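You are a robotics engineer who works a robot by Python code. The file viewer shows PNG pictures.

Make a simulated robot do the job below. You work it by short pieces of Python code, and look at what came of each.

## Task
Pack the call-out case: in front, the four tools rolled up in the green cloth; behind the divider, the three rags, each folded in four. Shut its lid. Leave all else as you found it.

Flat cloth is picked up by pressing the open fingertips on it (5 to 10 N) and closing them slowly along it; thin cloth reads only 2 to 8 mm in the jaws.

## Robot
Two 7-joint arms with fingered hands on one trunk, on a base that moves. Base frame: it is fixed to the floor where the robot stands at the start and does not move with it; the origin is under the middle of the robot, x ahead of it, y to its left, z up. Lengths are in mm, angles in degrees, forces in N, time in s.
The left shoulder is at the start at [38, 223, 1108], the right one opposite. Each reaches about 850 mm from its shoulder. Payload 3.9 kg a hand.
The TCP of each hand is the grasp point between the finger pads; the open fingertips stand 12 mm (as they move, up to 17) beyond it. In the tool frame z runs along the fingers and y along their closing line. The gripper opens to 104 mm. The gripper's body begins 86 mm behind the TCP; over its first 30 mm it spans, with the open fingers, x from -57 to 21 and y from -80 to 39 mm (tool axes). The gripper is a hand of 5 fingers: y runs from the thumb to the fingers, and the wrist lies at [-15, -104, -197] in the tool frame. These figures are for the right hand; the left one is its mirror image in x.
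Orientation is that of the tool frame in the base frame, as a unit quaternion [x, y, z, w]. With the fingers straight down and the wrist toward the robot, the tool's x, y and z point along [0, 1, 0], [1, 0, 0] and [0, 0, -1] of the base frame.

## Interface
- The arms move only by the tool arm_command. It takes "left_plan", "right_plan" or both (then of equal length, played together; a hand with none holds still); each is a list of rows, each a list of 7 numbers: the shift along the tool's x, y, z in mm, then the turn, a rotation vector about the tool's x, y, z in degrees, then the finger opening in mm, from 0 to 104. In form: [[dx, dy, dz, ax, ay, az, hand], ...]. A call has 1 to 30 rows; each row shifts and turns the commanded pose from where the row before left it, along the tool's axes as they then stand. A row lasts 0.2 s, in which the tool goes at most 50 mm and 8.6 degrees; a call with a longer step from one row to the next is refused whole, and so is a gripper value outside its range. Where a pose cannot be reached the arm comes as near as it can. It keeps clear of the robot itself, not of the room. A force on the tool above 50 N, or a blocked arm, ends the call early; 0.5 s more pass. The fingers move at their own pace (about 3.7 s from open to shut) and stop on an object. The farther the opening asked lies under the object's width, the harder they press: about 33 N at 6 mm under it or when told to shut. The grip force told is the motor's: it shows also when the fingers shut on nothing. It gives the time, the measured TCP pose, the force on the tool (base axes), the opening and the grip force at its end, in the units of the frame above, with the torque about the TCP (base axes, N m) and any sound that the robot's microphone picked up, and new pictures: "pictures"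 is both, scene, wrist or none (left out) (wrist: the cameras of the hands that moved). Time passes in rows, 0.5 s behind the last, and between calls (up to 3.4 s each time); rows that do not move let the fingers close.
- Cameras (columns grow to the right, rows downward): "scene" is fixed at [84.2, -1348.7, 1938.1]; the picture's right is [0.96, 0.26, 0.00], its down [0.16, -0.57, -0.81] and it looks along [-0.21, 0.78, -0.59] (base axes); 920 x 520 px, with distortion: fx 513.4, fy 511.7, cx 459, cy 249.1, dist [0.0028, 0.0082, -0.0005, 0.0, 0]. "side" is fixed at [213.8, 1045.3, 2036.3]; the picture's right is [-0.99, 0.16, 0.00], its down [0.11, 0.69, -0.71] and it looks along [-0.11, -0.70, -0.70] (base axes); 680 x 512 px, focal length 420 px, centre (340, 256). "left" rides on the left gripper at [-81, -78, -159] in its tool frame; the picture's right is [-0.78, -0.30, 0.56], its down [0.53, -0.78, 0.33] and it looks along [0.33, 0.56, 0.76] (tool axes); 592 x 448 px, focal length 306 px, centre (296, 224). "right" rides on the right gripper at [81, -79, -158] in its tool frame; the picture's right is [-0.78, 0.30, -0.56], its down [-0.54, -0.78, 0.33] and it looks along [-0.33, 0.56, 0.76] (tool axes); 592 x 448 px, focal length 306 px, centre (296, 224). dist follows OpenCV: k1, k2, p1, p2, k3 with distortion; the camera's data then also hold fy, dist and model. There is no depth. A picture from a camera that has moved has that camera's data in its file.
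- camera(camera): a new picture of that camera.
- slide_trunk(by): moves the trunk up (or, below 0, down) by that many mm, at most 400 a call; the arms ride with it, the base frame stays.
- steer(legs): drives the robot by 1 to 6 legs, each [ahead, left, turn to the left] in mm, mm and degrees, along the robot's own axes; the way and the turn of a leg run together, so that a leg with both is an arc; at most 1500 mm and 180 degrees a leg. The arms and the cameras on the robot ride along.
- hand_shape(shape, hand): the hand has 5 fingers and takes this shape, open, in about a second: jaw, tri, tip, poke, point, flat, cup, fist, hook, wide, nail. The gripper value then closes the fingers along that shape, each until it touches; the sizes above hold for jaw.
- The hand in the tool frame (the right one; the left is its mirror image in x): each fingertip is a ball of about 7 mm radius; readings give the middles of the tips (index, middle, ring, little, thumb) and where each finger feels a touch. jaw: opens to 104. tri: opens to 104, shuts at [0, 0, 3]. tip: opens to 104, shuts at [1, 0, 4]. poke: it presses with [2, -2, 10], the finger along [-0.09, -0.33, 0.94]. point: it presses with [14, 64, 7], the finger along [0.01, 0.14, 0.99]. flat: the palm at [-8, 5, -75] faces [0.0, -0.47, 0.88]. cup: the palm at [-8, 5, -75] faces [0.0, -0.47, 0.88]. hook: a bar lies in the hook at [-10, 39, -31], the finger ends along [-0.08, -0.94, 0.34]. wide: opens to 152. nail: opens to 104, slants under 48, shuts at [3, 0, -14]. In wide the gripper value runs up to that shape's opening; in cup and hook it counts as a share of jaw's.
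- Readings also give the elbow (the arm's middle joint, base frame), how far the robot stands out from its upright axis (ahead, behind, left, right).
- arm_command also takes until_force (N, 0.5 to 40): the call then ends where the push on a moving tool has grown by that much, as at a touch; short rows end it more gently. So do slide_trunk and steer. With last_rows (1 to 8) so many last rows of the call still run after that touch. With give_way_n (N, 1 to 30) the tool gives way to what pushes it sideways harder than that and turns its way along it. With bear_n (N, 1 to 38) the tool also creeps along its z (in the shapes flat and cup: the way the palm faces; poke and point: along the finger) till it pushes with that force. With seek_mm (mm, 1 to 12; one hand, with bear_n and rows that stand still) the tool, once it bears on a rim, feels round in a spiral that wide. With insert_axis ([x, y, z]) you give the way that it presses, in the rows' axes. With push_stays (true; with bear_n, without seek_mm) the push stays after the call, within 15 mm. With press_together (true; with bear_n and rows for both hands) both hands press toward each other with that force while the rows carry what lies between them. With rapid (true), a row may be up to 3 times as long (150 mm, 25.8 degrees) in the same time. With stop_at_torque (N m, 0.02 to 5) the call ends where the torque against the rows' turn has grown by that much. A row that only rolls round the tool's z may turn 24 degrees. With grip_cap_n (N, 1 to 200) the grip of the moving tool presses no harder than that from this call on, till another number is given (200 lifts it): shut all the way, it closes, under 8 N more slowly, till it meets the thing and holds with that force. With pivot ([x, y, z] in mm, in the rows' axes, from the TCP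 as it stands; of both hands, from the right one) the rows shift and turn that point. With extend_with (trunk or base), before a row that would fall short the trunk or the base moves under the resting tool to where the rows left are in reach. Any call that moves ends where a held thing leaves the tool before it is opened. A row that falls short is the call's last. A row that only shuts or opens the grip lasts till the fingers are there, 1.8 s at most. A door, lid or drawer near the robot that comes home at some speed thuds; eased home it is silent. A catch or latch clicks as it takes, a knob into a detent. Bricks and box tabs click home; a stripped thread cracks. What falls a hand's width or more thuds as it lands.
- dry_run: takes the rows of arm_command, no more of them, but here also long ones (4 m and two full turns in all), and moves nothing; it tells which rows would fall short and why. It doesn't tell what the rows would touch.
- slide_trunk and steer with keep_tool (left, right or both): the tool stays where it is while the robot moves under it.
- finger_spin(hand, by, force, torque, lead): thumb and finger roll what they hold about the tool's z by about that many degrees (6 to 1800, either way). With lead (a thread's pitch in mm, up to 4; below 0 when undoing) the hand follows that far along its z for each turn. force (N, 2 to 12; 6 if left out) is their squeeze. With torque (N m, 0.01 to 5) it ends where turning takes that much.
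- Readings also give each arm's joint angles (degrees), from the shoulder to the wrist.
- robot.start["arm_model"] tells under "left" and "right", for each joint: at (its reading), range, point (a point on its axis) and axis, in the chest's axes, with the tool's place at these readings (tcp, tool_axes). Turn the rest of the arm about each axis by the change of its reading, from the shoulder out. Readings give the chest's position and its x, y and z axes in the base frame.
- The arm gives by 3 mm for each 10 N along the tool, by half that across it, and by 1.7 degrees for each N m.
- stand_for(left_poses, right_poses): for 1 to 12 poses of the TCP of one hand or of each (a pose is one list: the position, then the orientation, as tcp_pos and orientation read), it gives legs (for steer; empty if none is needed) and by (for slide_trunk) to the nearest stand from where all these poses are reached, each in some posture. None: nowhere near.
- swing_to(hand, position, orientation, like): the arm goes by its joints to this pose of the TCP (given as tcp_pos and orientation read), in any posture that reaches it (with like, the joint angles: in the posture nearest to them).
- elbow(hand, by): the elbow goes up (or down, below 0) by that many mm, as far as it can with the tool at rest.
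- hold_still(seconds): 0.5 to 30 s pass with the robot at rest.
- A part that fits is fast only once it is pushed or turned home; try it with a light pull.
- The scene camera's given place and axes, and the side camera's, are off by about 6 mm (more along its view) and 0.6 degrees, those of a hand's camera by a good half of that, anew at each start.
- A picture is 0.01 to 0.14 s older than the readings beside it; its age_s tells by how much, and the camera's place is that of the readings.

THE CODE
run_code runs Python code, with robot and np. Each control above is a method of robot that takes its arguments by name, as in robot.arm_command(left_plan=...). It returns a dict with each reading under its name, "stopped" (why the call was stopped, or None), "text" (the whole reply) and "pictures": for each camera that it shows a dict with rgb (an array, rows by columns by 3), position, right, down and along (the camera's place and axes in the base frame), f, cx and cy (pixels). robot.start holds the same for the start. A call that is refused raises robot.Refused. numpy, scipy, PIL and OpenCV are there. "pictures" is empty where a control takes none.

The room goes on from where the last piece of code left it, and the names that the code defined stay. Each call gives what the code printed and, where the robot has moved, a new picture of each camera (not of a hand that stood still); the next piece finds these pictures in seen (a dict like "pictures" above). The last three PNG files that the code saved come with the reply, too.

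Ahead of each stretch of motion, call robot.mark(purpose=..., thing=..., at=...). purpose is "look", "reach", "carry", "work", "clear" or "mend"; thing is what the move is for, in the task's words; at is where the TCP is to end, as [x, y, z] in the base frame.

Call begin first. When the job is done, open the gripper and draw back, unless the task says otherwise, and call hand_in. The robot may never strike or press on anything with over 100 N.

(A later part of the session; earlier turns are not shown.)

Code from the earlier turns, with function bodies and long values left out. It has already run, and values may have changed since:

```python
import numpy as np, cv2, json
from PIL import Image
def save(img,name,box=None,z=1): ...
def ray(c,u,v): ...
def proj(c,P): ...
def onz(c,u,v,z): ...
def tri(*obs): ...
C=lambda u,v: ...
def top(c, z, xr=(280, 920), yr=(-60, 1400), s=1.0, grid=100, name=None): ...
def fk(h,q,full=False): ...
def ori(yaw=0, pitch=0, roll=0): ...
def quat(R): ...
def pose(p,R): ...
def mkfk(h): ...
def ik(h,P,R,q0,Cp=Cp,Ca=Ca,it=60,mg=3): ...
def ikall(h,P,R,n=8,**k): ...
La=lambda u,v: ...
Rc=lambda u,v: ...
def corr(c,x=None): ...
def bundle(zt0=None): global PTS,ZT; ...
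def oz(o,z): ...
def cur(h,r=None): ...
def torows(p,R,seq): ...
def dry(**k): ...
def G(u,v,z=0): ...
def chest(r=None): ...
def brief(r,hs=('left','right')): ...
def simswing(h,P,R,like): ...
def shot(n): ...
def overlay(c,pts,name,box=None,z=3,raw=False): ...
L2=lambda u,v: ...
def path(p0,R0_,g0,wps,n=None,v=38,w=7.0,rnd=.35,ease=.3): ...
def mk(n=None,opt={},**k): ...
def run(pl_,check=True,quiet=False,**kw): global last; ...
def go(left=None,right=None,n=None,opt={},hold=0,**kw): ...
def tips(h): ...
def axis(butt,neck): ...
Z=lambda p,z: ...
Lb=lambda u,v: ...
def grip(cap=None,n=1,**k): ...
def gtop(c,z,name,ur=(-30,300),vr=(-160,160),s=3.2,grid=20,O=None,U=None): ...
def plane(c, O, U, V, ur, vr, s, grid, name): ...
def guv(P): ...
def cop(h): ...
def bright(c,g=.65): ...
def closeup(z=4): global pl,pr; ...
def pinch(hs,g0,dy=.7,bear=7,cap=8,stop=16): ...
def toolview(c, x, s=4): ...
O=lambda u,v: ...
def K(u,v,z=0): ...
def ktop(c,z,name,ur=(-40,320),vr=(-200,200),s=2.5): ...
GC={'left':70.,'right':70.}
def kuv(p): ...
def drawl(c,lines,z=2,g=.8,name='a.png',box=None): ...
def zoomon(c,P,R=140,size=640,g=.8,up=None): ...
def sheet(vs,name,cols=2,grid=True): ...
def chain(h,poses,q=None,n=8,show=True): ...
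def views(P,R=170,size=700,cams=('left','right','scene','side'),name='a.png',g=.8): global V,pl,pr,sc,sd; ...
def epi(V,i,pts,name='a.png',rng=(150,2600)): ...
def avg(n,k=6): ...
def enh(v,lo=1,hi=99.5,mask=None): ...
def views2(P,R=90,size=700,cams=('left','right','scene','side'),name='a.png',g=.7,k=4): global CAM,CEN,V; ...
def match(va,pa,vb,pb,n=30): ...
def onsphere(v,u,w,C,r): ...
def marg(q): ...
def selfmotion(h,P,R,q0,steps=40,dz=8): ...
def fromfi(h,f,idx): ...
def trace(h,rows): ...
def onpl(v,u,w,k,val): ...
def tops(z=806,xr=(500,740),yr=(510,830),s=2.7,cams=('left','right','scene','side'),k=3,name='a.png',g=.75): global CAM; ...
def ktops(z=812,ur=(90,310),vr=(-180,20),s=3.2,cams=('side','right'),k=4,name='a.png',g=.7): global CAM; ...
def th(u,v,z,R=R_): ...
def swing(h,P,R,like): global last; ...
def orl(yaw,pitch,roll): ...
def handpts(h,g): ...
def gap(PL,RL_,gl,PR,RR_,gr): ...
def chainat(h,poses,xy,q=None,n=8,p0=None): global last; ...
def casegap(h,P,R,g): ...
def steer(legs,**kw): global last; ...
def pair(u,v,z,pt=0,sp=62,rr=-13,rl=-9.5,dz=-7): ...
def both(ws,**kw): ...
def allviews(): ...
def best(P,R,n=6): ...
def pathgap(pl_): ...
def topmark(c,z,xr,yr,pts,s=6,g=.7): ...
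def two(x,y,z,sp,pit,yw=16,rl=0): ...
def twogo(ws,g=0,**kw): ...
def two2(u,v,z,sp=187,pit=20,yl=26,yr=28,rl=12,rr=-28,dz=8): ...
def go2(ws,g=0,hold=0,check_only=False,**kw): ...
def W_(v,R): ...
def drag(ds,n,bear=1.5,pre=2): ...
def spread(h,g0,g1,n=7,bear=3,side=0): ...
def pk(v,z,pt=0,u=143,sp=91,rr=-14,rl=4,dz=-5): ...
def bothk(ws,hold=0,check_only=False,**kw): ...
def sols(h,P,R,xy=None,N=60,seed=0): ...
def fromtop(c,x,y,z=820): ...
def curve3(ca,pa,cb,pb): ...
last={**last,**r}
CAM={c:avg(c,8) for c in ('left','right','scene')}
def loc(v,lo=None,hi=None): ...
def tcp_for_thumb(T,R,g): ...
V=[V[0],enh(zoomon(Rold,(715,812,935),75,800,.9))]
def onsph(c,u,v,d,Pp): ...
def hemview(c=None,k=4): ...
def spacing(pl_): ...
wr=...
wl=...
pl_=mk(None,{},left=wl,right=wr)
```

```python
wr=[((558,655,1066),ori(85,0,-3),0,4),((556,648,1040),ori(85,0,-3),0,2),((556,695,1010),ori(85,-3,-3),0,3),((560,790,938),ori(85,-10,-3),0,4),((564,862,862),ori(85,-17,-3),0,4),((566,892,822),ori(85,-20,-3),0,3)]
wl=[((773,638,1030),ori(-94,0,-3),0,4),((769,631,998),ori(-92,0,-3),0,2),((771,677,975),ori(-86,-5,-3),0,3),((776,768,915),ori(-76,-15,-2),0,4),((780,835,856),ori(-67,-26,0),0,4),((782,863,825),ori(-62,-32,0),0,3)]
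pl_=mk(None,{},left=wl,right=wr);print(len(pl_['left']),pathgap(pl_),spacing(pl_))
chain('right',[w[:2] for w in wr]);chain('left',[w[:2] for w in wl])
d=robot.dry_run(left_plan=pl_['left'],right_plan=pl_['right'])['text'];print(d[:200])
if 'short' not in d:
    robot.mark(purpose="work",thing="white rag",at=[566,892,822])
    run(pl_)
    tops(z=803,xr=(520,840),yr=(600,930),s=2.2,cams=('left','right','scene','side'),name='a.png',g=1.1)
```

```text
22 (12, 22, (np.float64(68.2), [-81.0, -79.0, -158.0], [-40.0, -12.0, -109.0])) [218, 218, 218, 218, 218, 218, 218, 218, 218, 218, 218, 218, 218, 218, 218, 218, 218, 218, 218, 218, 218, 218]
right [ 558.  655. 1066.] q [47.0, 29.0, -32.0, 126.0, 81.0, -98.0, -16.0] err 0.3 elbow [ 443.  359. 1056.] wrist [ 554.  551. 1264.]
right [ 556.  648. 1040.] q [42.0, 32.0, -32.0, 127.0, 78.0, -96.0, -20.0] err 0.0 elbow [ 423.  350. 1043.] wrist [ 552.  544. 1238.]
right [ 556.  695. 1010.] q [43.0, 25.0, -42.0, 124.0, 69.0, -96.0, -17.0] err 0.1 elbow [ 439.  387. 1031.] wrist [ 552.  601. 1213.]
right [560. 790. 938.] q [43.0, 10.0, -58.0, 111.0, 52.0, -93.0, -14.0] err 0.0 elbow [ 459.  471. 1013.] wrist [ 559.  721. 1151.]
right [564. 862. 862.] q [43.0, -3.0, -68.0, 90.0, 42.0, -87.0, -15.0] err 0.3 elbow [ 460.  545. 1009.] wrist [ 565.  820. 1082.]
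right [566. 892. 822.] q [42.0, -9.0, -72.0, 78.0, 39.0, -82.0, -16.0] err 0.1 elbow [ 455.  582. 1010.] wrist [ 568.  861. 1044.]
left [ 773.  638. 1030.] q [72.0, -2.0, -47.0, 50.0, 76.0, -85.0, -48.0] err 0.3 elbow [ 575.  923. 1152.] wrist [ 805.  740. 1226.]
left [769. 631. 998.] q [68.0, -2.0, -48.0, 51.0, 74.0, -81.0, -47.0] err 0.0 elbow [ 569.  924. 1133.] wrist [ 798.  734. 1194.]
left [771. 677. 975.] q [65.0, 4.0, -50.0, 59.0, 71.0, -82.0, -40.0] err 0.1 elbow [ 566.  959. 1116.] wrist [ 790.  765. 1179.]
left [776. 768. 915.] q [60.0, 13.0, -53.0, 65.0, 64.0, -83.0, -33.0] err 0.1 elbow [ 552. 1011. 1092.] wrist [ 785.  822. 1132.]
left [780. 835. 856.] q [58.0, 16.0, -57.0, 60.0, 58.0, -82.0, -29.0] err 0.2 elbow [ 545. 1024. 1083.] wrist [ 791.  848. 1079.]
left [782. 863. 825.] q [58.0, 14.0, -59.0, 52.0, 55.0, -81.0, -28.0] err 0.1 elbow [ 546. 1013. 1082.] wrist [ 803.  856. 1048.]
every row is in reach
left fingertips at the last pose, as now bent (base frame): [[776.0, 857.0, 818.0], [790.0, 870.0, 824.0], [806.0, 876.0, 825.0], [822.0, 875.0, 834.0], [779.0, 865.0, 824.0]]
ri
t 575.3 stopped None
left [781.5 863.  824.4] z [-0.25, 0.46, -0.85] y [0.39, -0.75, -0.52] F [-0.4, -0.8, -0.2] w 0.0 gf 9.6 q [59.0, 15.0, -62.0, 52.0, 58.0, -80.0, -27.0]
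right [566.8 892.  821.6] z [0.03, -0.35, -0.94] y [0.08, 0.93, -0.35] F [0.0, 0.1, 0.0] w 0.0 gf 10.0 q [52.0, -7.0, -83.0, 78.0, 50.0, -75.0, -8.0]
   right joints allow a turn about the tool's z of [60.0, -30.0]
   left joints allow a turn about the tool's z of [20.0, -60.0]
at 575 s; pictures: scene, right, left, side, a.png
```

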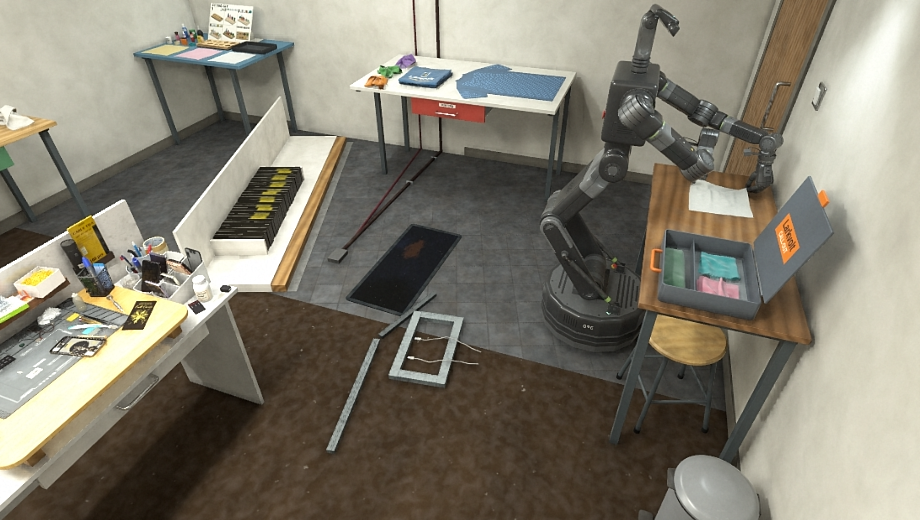

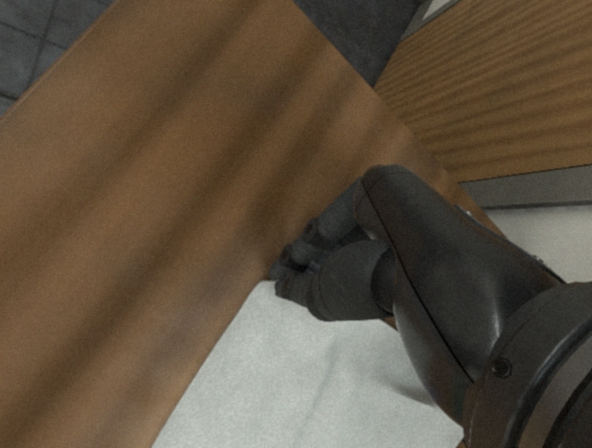

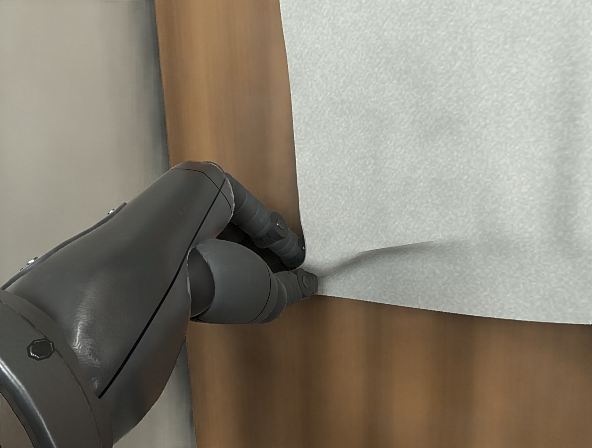

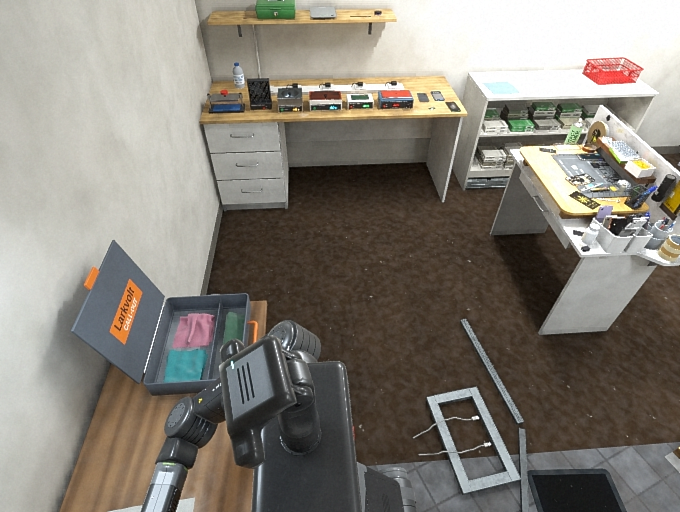

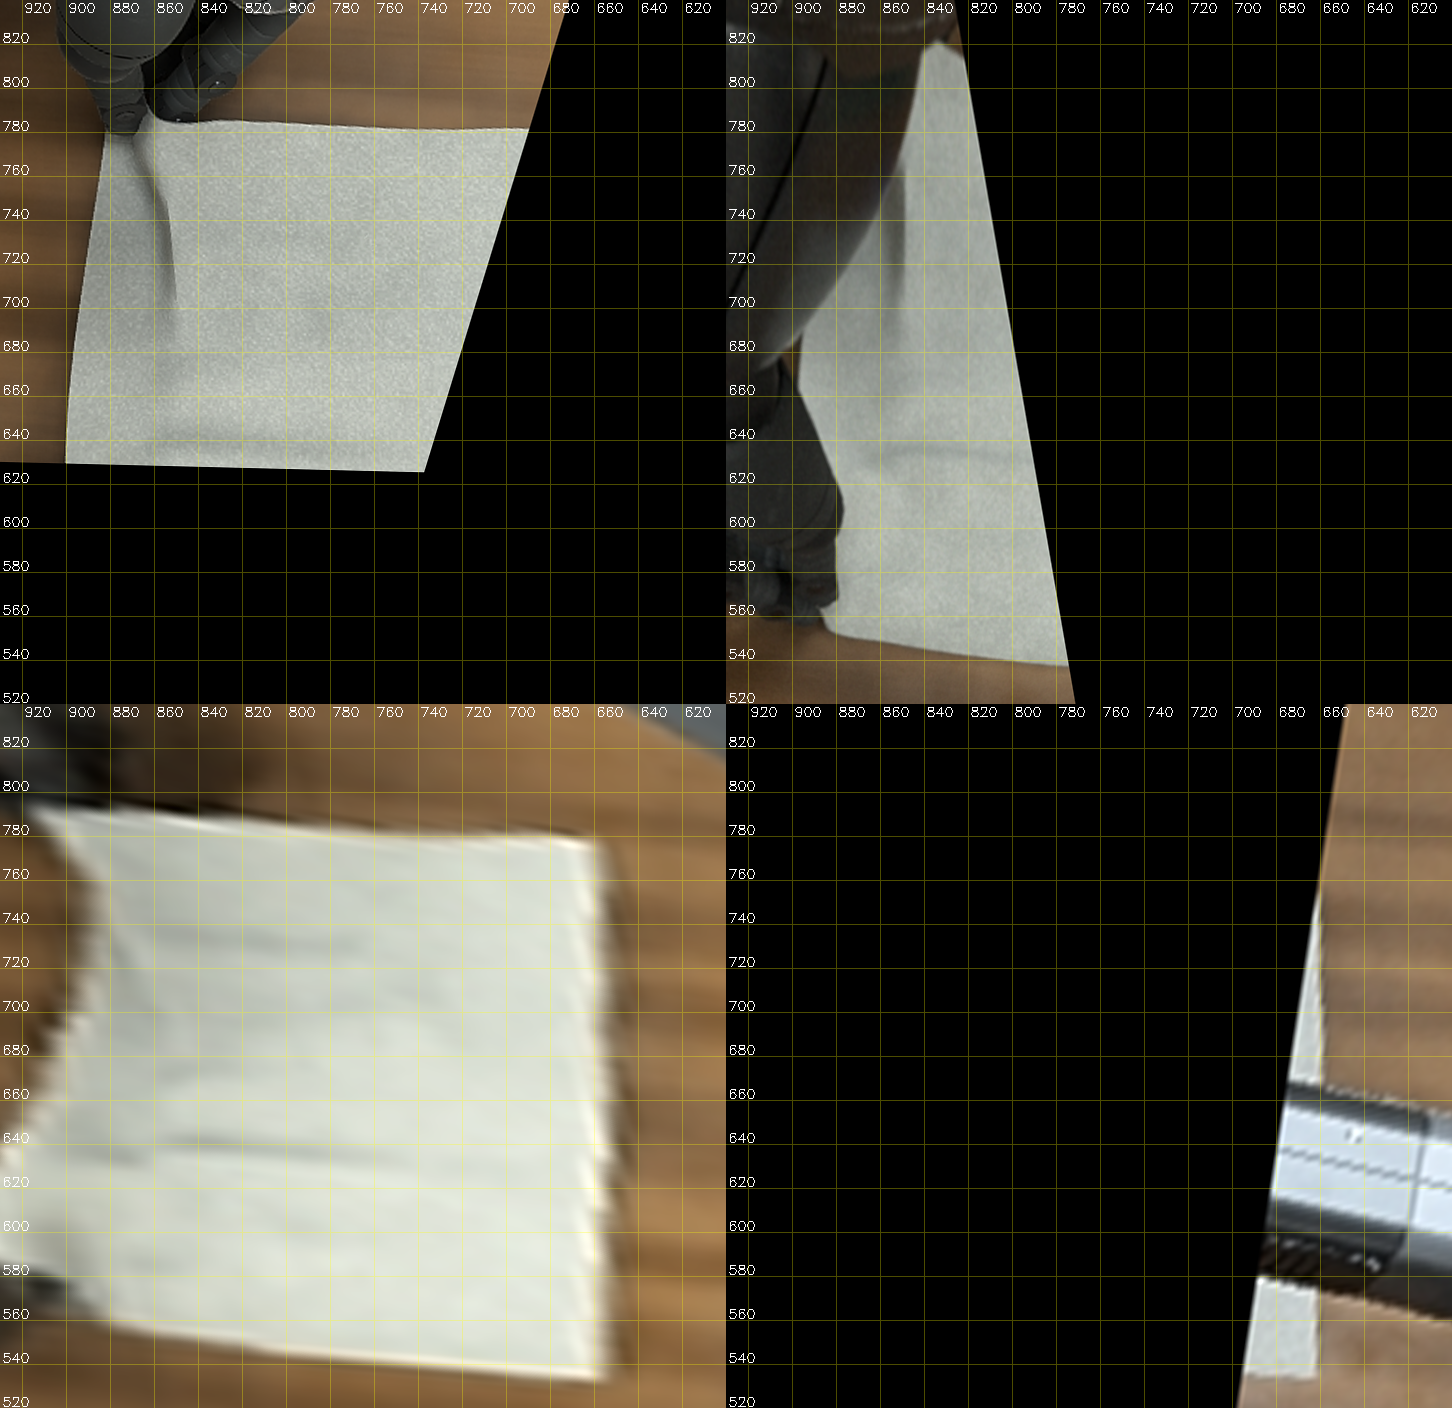

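```python
robot.mark(purpose="clear",thing="white rag",at=[570,900,880])
pl,Rl=cur('left');pr,Rr=cur('right')
run({'left':[[0,0,-1,0,0,0,18]]*3,'right':[[0,0,-1,0,0,0,18]]*3},check=False,quiet=True)
RLp=ori(-7,0,-3);RRp=ori(1,0,3)
wl=[(pl-Rl[:,2]*32+[6,0,0],Rl,22,2),((760,905,885),ori(-48,-18,-2),30,3),((668,905,880),RLp,38,8)]
wr=[(pr-Rr[:,2]*28+[0,4,0],Rr,22,2),((575,830,885),ori(66,-12,0),30,3),((652,665,880),RRp,38,8)]
pl_=mk(None,{},left=wl,right=wr);print(len(pl_['left']),pathgap(pl_))
chain('right',[w[:2] for w in wr]+[((655,672,816),RRp)]);chain('left',[w[:2] for w in wl]+[((668,890,816),RLp)])
print(gap((668,890,816),RLp,38,(655,672,816),RRp,38))
robot.mark(purpose="reach",thing="white rag",at=[655,672,816])
run(pl_)
tops(z=802,xr=(510,820),yr=(630,940),s=2.4,cams=('left','right','scene'),name='a.png',g=1.1)
```

```text
15 (13, 15, (np.float64(60.8), [-81.0, -79.0, -158.0], [81.0, -79.0, -158.0]))
right [566. 906. 848.] q [57.0, -9.0, -85.0, 78.0, 54.0, -76.0, -5.0] err 0.0 elbow [ 504.  580. 1068.] wrist [ 567.  877. 1070.]
right [575. 830. 885.] q [54.0, 9.0, -77.0, 100.0, 49.0, -77.0, 14.0] err 0.2 elbow [ 495.  477. 1054.] wrist [ 564.  768. 1100.]
right [652. 665. 880.] q [40.0, 29.0, -64.0, 115.0, 17.0, -84.0, 64.0] err 0.0 elbow [ 415.  371. 1021.] wrist [ 548.  638. 1076.]
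right [655. 672. 816.] q [35.0, 27.0, -68.0, 106.0, 10.0, -75.0, 66.0] err 0.1 elbow [ 401.  382. 1003.] wrist [ 551.  645. 1012.]
left [795. 848. 852.] q [63.0, 12.0, -62.0, 48.0, 59.0, -82.0, -28.0] err 0.1 elbow [ 559. 1000. 1102.] wrist [ 817.  843. 1074.]
left [760. 905. 885.] q [52.0, 33.0, -52.0, 81.0, 61.0, -78.0, -9.0] err 0.0 elbow [ 504. 1123. 1078.] wrist [ 750.  948. 1104.]
left [668. 905. 880.] q [26.0, 46.0, -46.0, 121.0, 23.0, -75.0, 53.0] err 0.0 elbow [ 395. 1188. 1035.] wrist [ 567.  943. 1076.]
left [668. 890. 816.] q [22.0, 41.0, -49.0, 112.0, 15.0, -67.0, 54.0] err 0.1 elbow [ 384. 1169. 1010.] wrist [ 567.  928. 1012.]
(np.float64(40.5), [-81.0, -79.0, -158.0], [81.0, -79.0, -158.0])
t 580.7 stopped None
left [666.8 904.6 879.7] z [-0.0, -0.05, -1.0] y [0.99, -0.12, 0.0] F [-0.3, -0.8, -0.2] w 38.0 gf 0.0 q [25.0, 45.0, -44.0, 121.0, 22.0, -76.0, 52.0]
right [651.1 663.8 879.2] z [-0.0, 0.05, -1.0] y [1.0, 0.01, -0.0] F [-0.2, 0.2, -0.1] w 37.6 gf 0.0 q [42.0, 30.0, -68.0, 115.0, 18.0, -84.0, 67.0]
   right joints allow a turn about the tool's z of [100.0, -230.0]
   left joints allow a turn about the tool's z of [220.0, -50.0]
at 581 s; pictures: scene, right, left, side, a.png
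```

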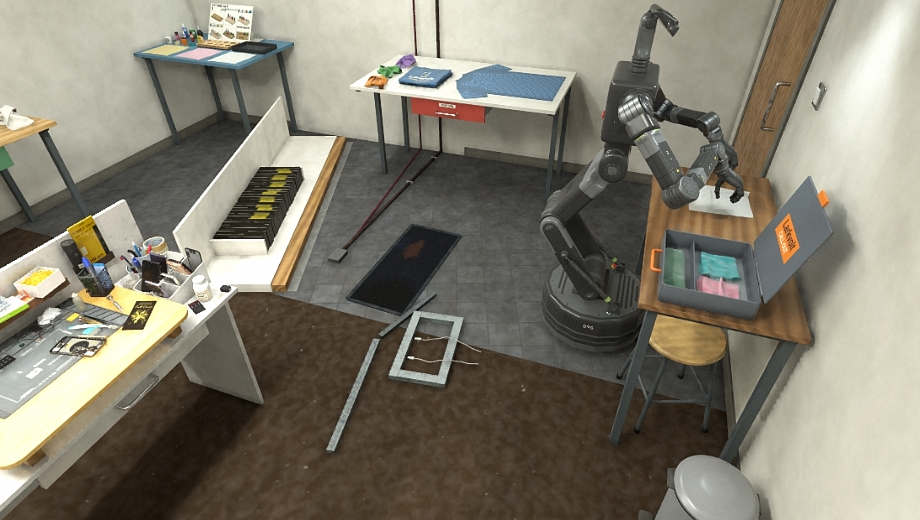

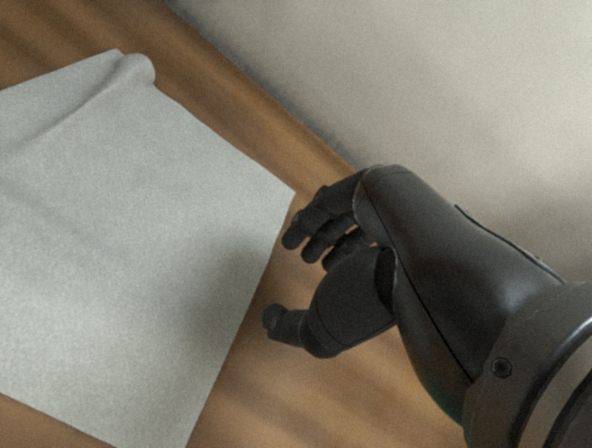

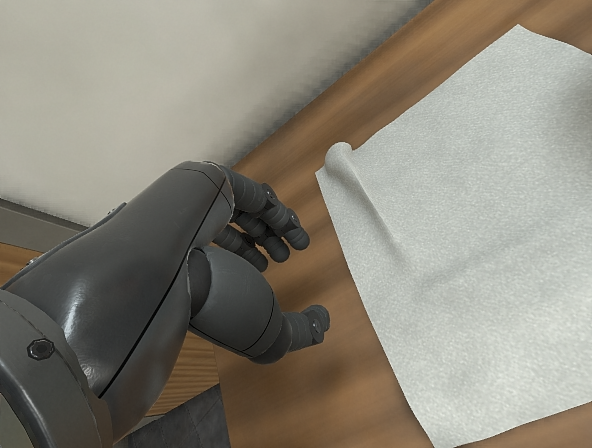

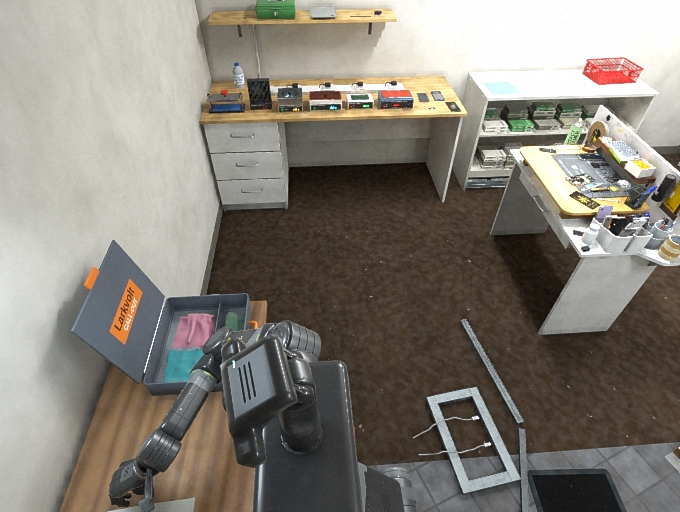

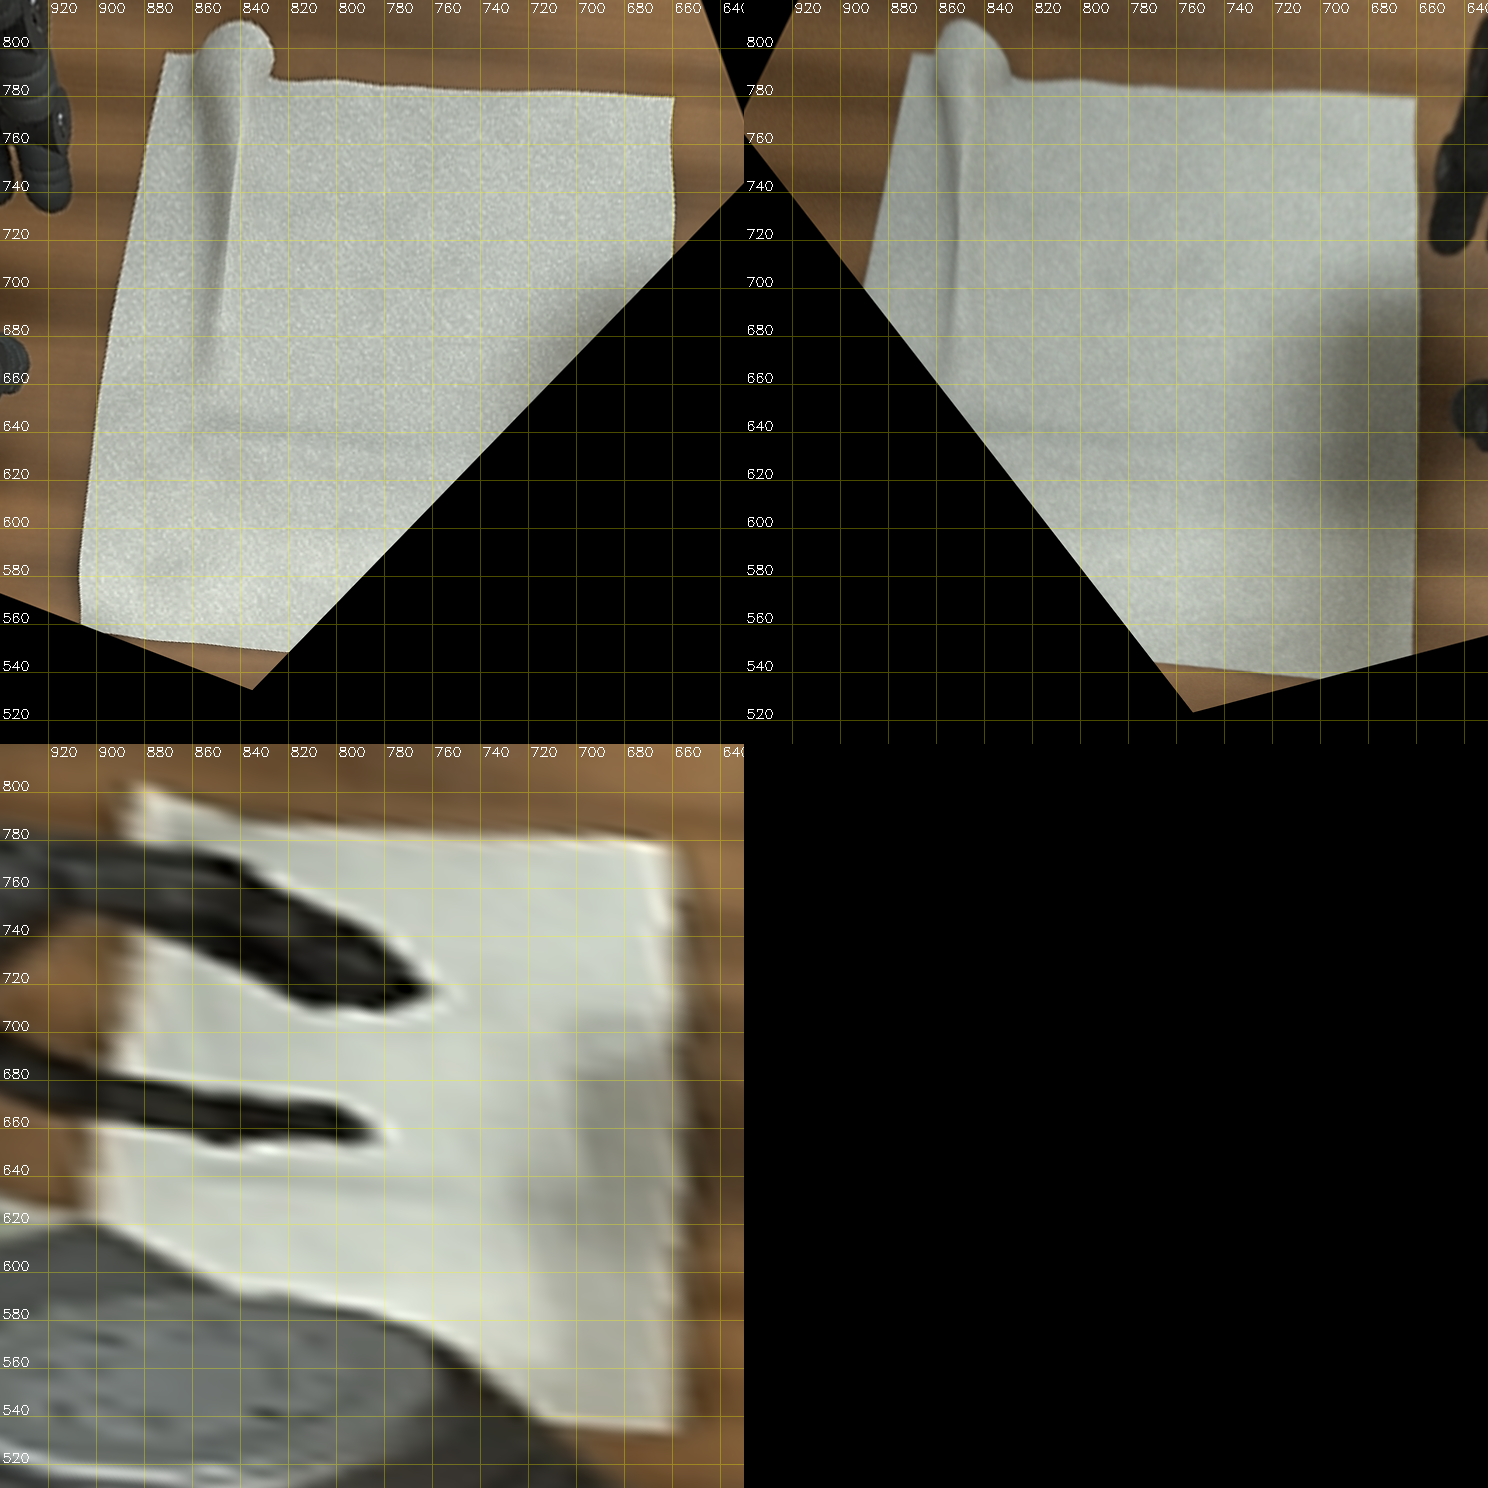

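```python
RLp=ori(-9,0,-4);RRp=ori(0,0,4)
PLp=np.array([676,876,815.5]);PRp=np.array([659.3,678,815.5])
print(gap(PLp,RLp,38,PRp,RRp,38))
robot.mark(purpose="reach",thing="white rag",at=PRp.tolist())
go(left=[(PLp+[0,0,14],RLp,38,2),(PLp,RLp,38,2)],right=[(PRp+[0,0,14],RRp,38,2),(PRp,RRp,38,2)])
robot.mark(purpose="work",thing="white rag",at=PRp.tolist())
pinch(['left','right'],38,bear=5.5,cap=10)
tops(z=806,xr=(510,820),yr=(630,940),s=2.4,cams=('left','right'),name='a.png',g=1.1)
```

```text
(np.float64(28.0), [-81.0, -79.0, -158.0], [81.0, -79.0, -158.0])
t 582.3 stopped None
left [676.1 876.2 816.3] z [-0.01, -0.07, -1.0] y [0.99, -0.16, -0.0] F [-0.5, -0.7, 0.0] w 38.0 gf 0.1 q [22.0, 39.0, -48.0, 110.0, 17.0, -66.0, 51.0]
right [658.7 678.  816. ] z [-0.0, 0.07, -1.0] y [1.0, 0.0, 0.0] F [0.0, 0.5, -0.1] w 37.6 gf 0.1 q [38.0, 27.0, -71.0, 105.0, 12.0, -74.0, 70.0]
   right joints allow a turn about the tool's z of [70.0, -220.0]
   left joints allow a turn about the tool's z of [210.0, -90.0]
t 587.4 stopped None
left [680.6 873.9 811.7] z [-0.0, -0.07, -1.0] y [0.99, -0.16, 0.01] F [-0.1, -1.9, 5.0] w 4.4 gf 10.5 q [22.0, 38.0, -48.0, 109.0, 16.0, -65.0, 50.0]
right [662.6 679.6 813.8] z [0.01, 0.07, -1.0] y [1.0, 0.01, 0.01] F [-0.9, 0.7, 5.4] w 0.0 gf 10.5 q [38.0, 27.0, -71.0, 104.0, 11.0, -73.0, 70.0]
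   right joints allow a turn about the tool's z of [70.0, -220.0]
   left joints allow a turn about the tool's z of [210.0, -90.0]
   left_mean force [0.04, -1.7, 4.49]
   right_mean force [-0.66, 0.91, 4.72]
first part: stopped in row 9 (right hand): the held thing left the tool; the commanded pose is now the measured one
left [[-5.9, 7.4, 2.8], [11.0, 8.4, 2.9], [28.8, 4.3, 0.7], [42.7, 6.8, -11.0], [-0.9, -1.5, 0.7]]
right [[5.9, 2.4, 4.7], [-12.7, 4.9, 4.0], [-27.7, -0.2, 0.9], [-43.1, 2.7, -11.8], [-1.1, -4.8, 3.3]]
at 587 s; pictures: scene, right, left, side, a.png
```

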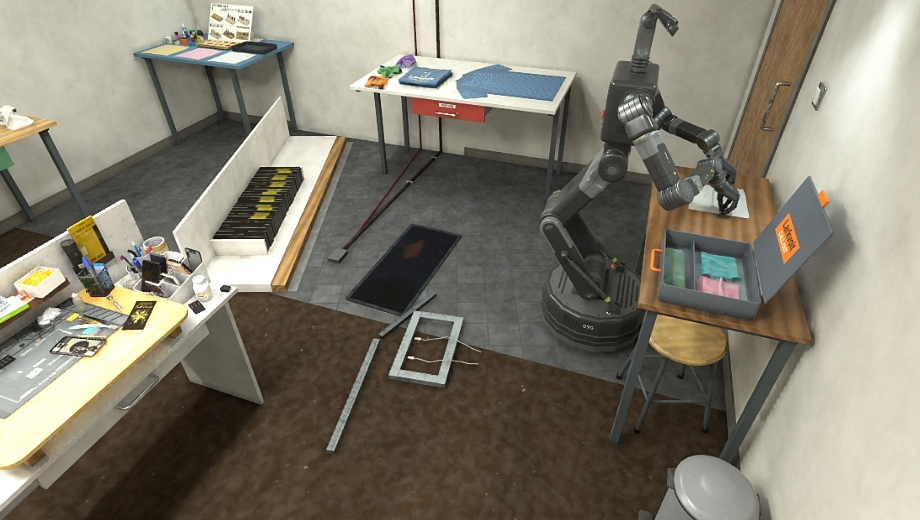

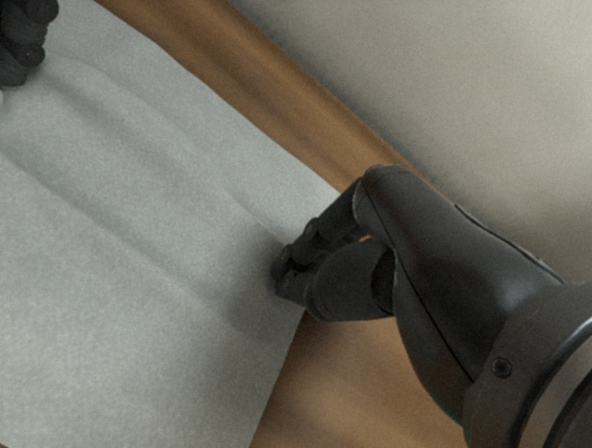

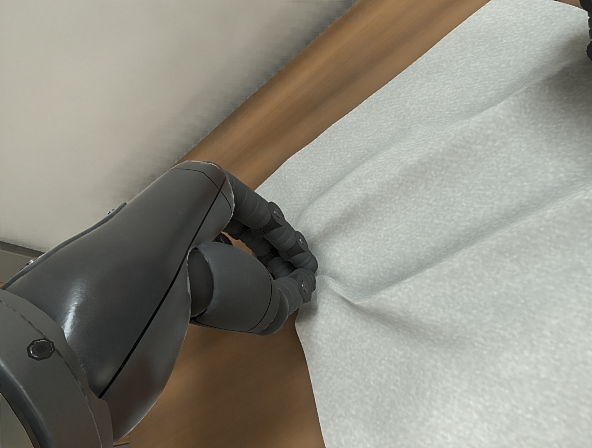

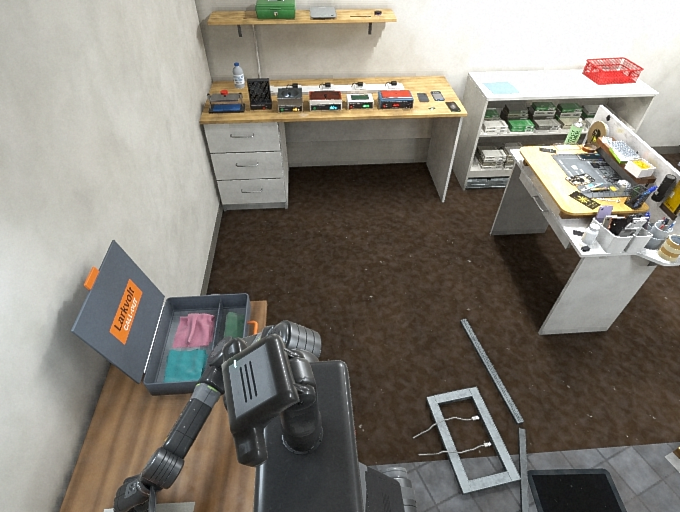

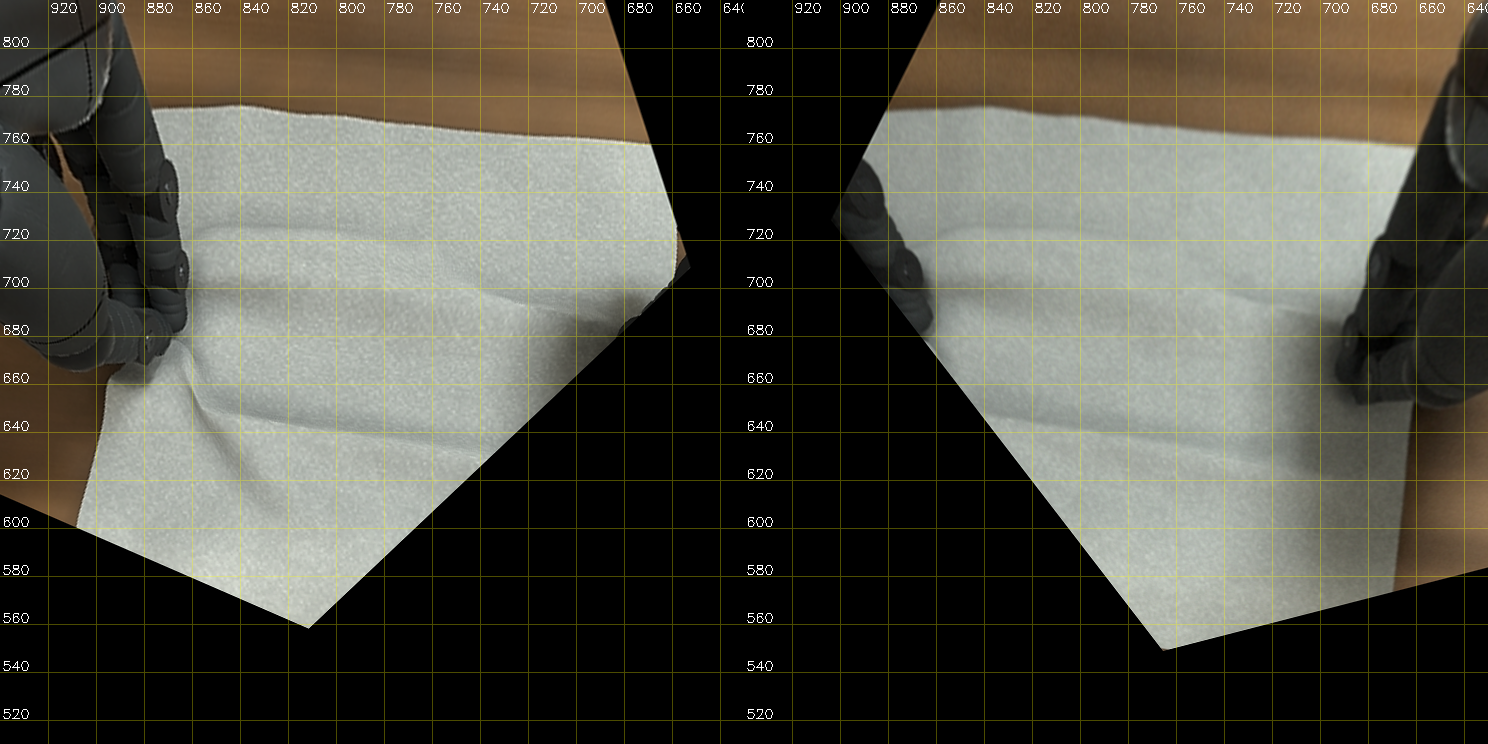

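```python
CAM['scene']=avg('scene',5);CAM['side']=avg('side',4)
a=enh(zoomon(avg('right',6),(662,682,808),50,700,.9));b=enh(zoomon(CAM['left'],(679,872,808),50,700,.9))
sheet([a,b],'a.png')
Image.fromarray(np.hstack([top(corr(CAM[c]),803,xr=(510,820),yr=(630,940),s=2.4,grid=20) for c in ('scene','side')])).save('b.png')
```

```text
at 587 s; pictures: a.png, b.png
```

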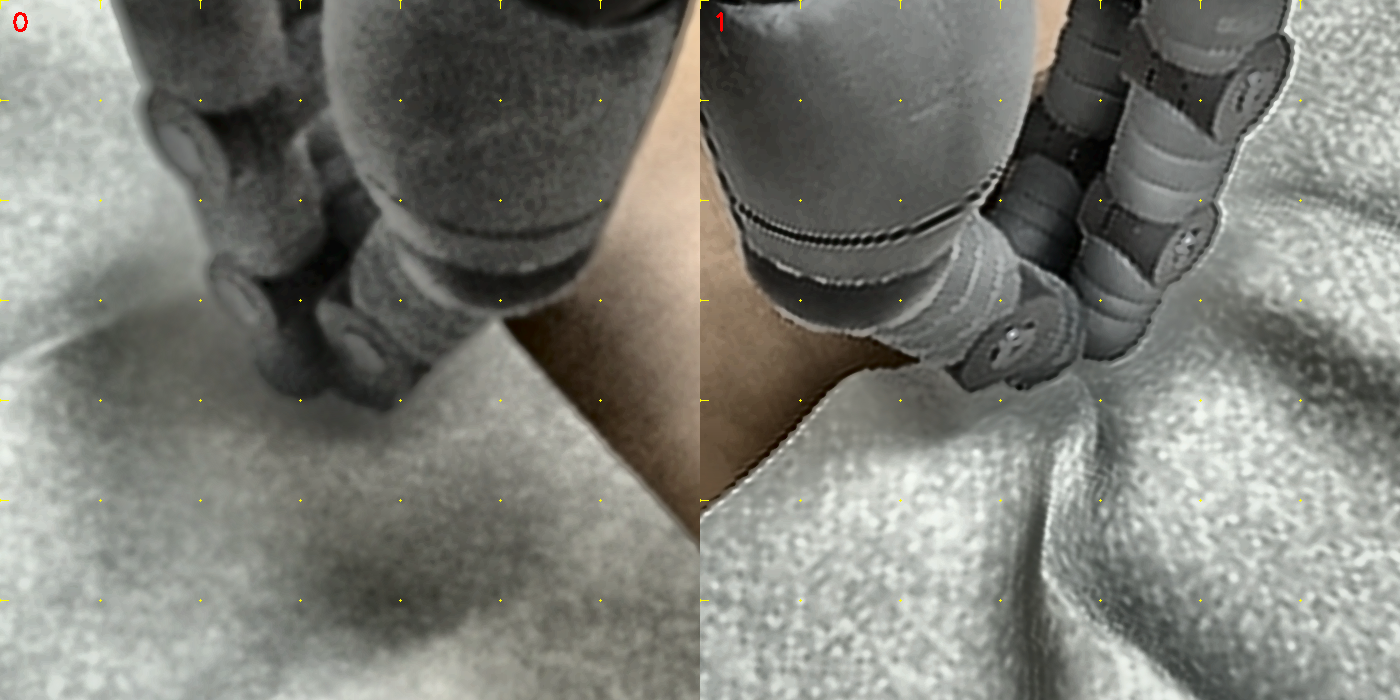

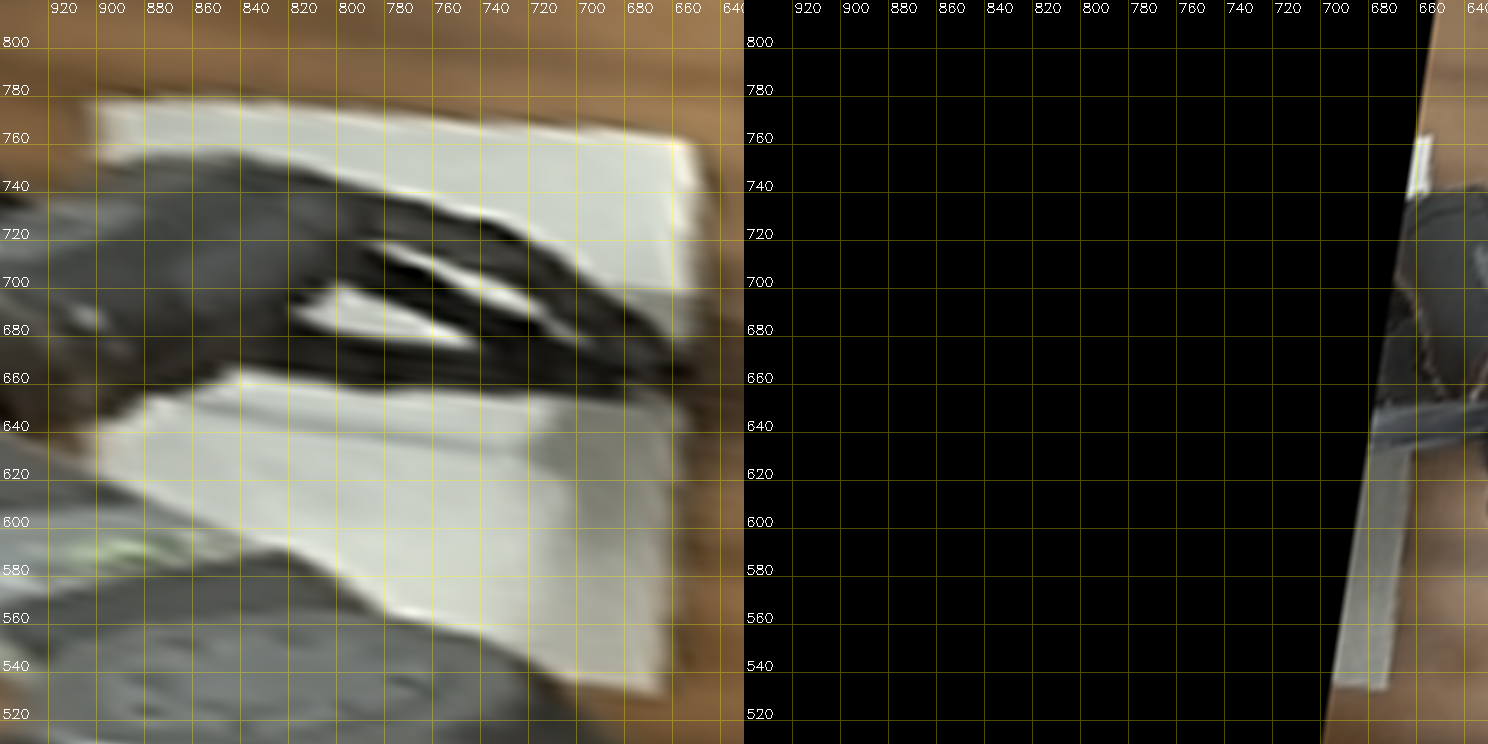

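```python
print(cur('left')[0],cur('right')[0],GC)
robot.mark(purpose="mend",thing="white rag",at=[650,678,816])
RRq=ori(-1,-1.5,3)
go(right=[((661,679,828),RRp,4,1),((652,677,838),RRq,42,4)],hold=3)
tops(z=806,xr=(510,820),yr=(630,940),s=2.4,cams=('left','right','scene','side'),name='a.png',g=1.1)
sheet([enh(zoomon(CAM['right'],(655,690,808),70,700,.9)),enh(zoomon(CAM['scene'],(655,690,808),90,700,.9))],'b.png')
```

```text
[680.6 873.9 811.7] [662.6 679.6 813.8] {'left': 0, 'right': 0, 'quiet': True}
t 589.3 stopped None
right [651.9 676.6 835.9] z [-0.03, 0.06, -1.0] y [1.0, -0.02, -0.03] F [0.0, 0.4, -0.2] w 41.2 gf 0.0 q [39.0, 27.0, -70.0, 108.0, 14.0, -80.0, 69.0]
   right joints allow a turn about the tool's z of [110.0, -220.0]
   left_mean force [-0.46, -1.57, 4.97]
   right_mean force [-0.04, 0.22, -0.3]
at 589 s; pictures: scene, right, side, a.png, b.png
```

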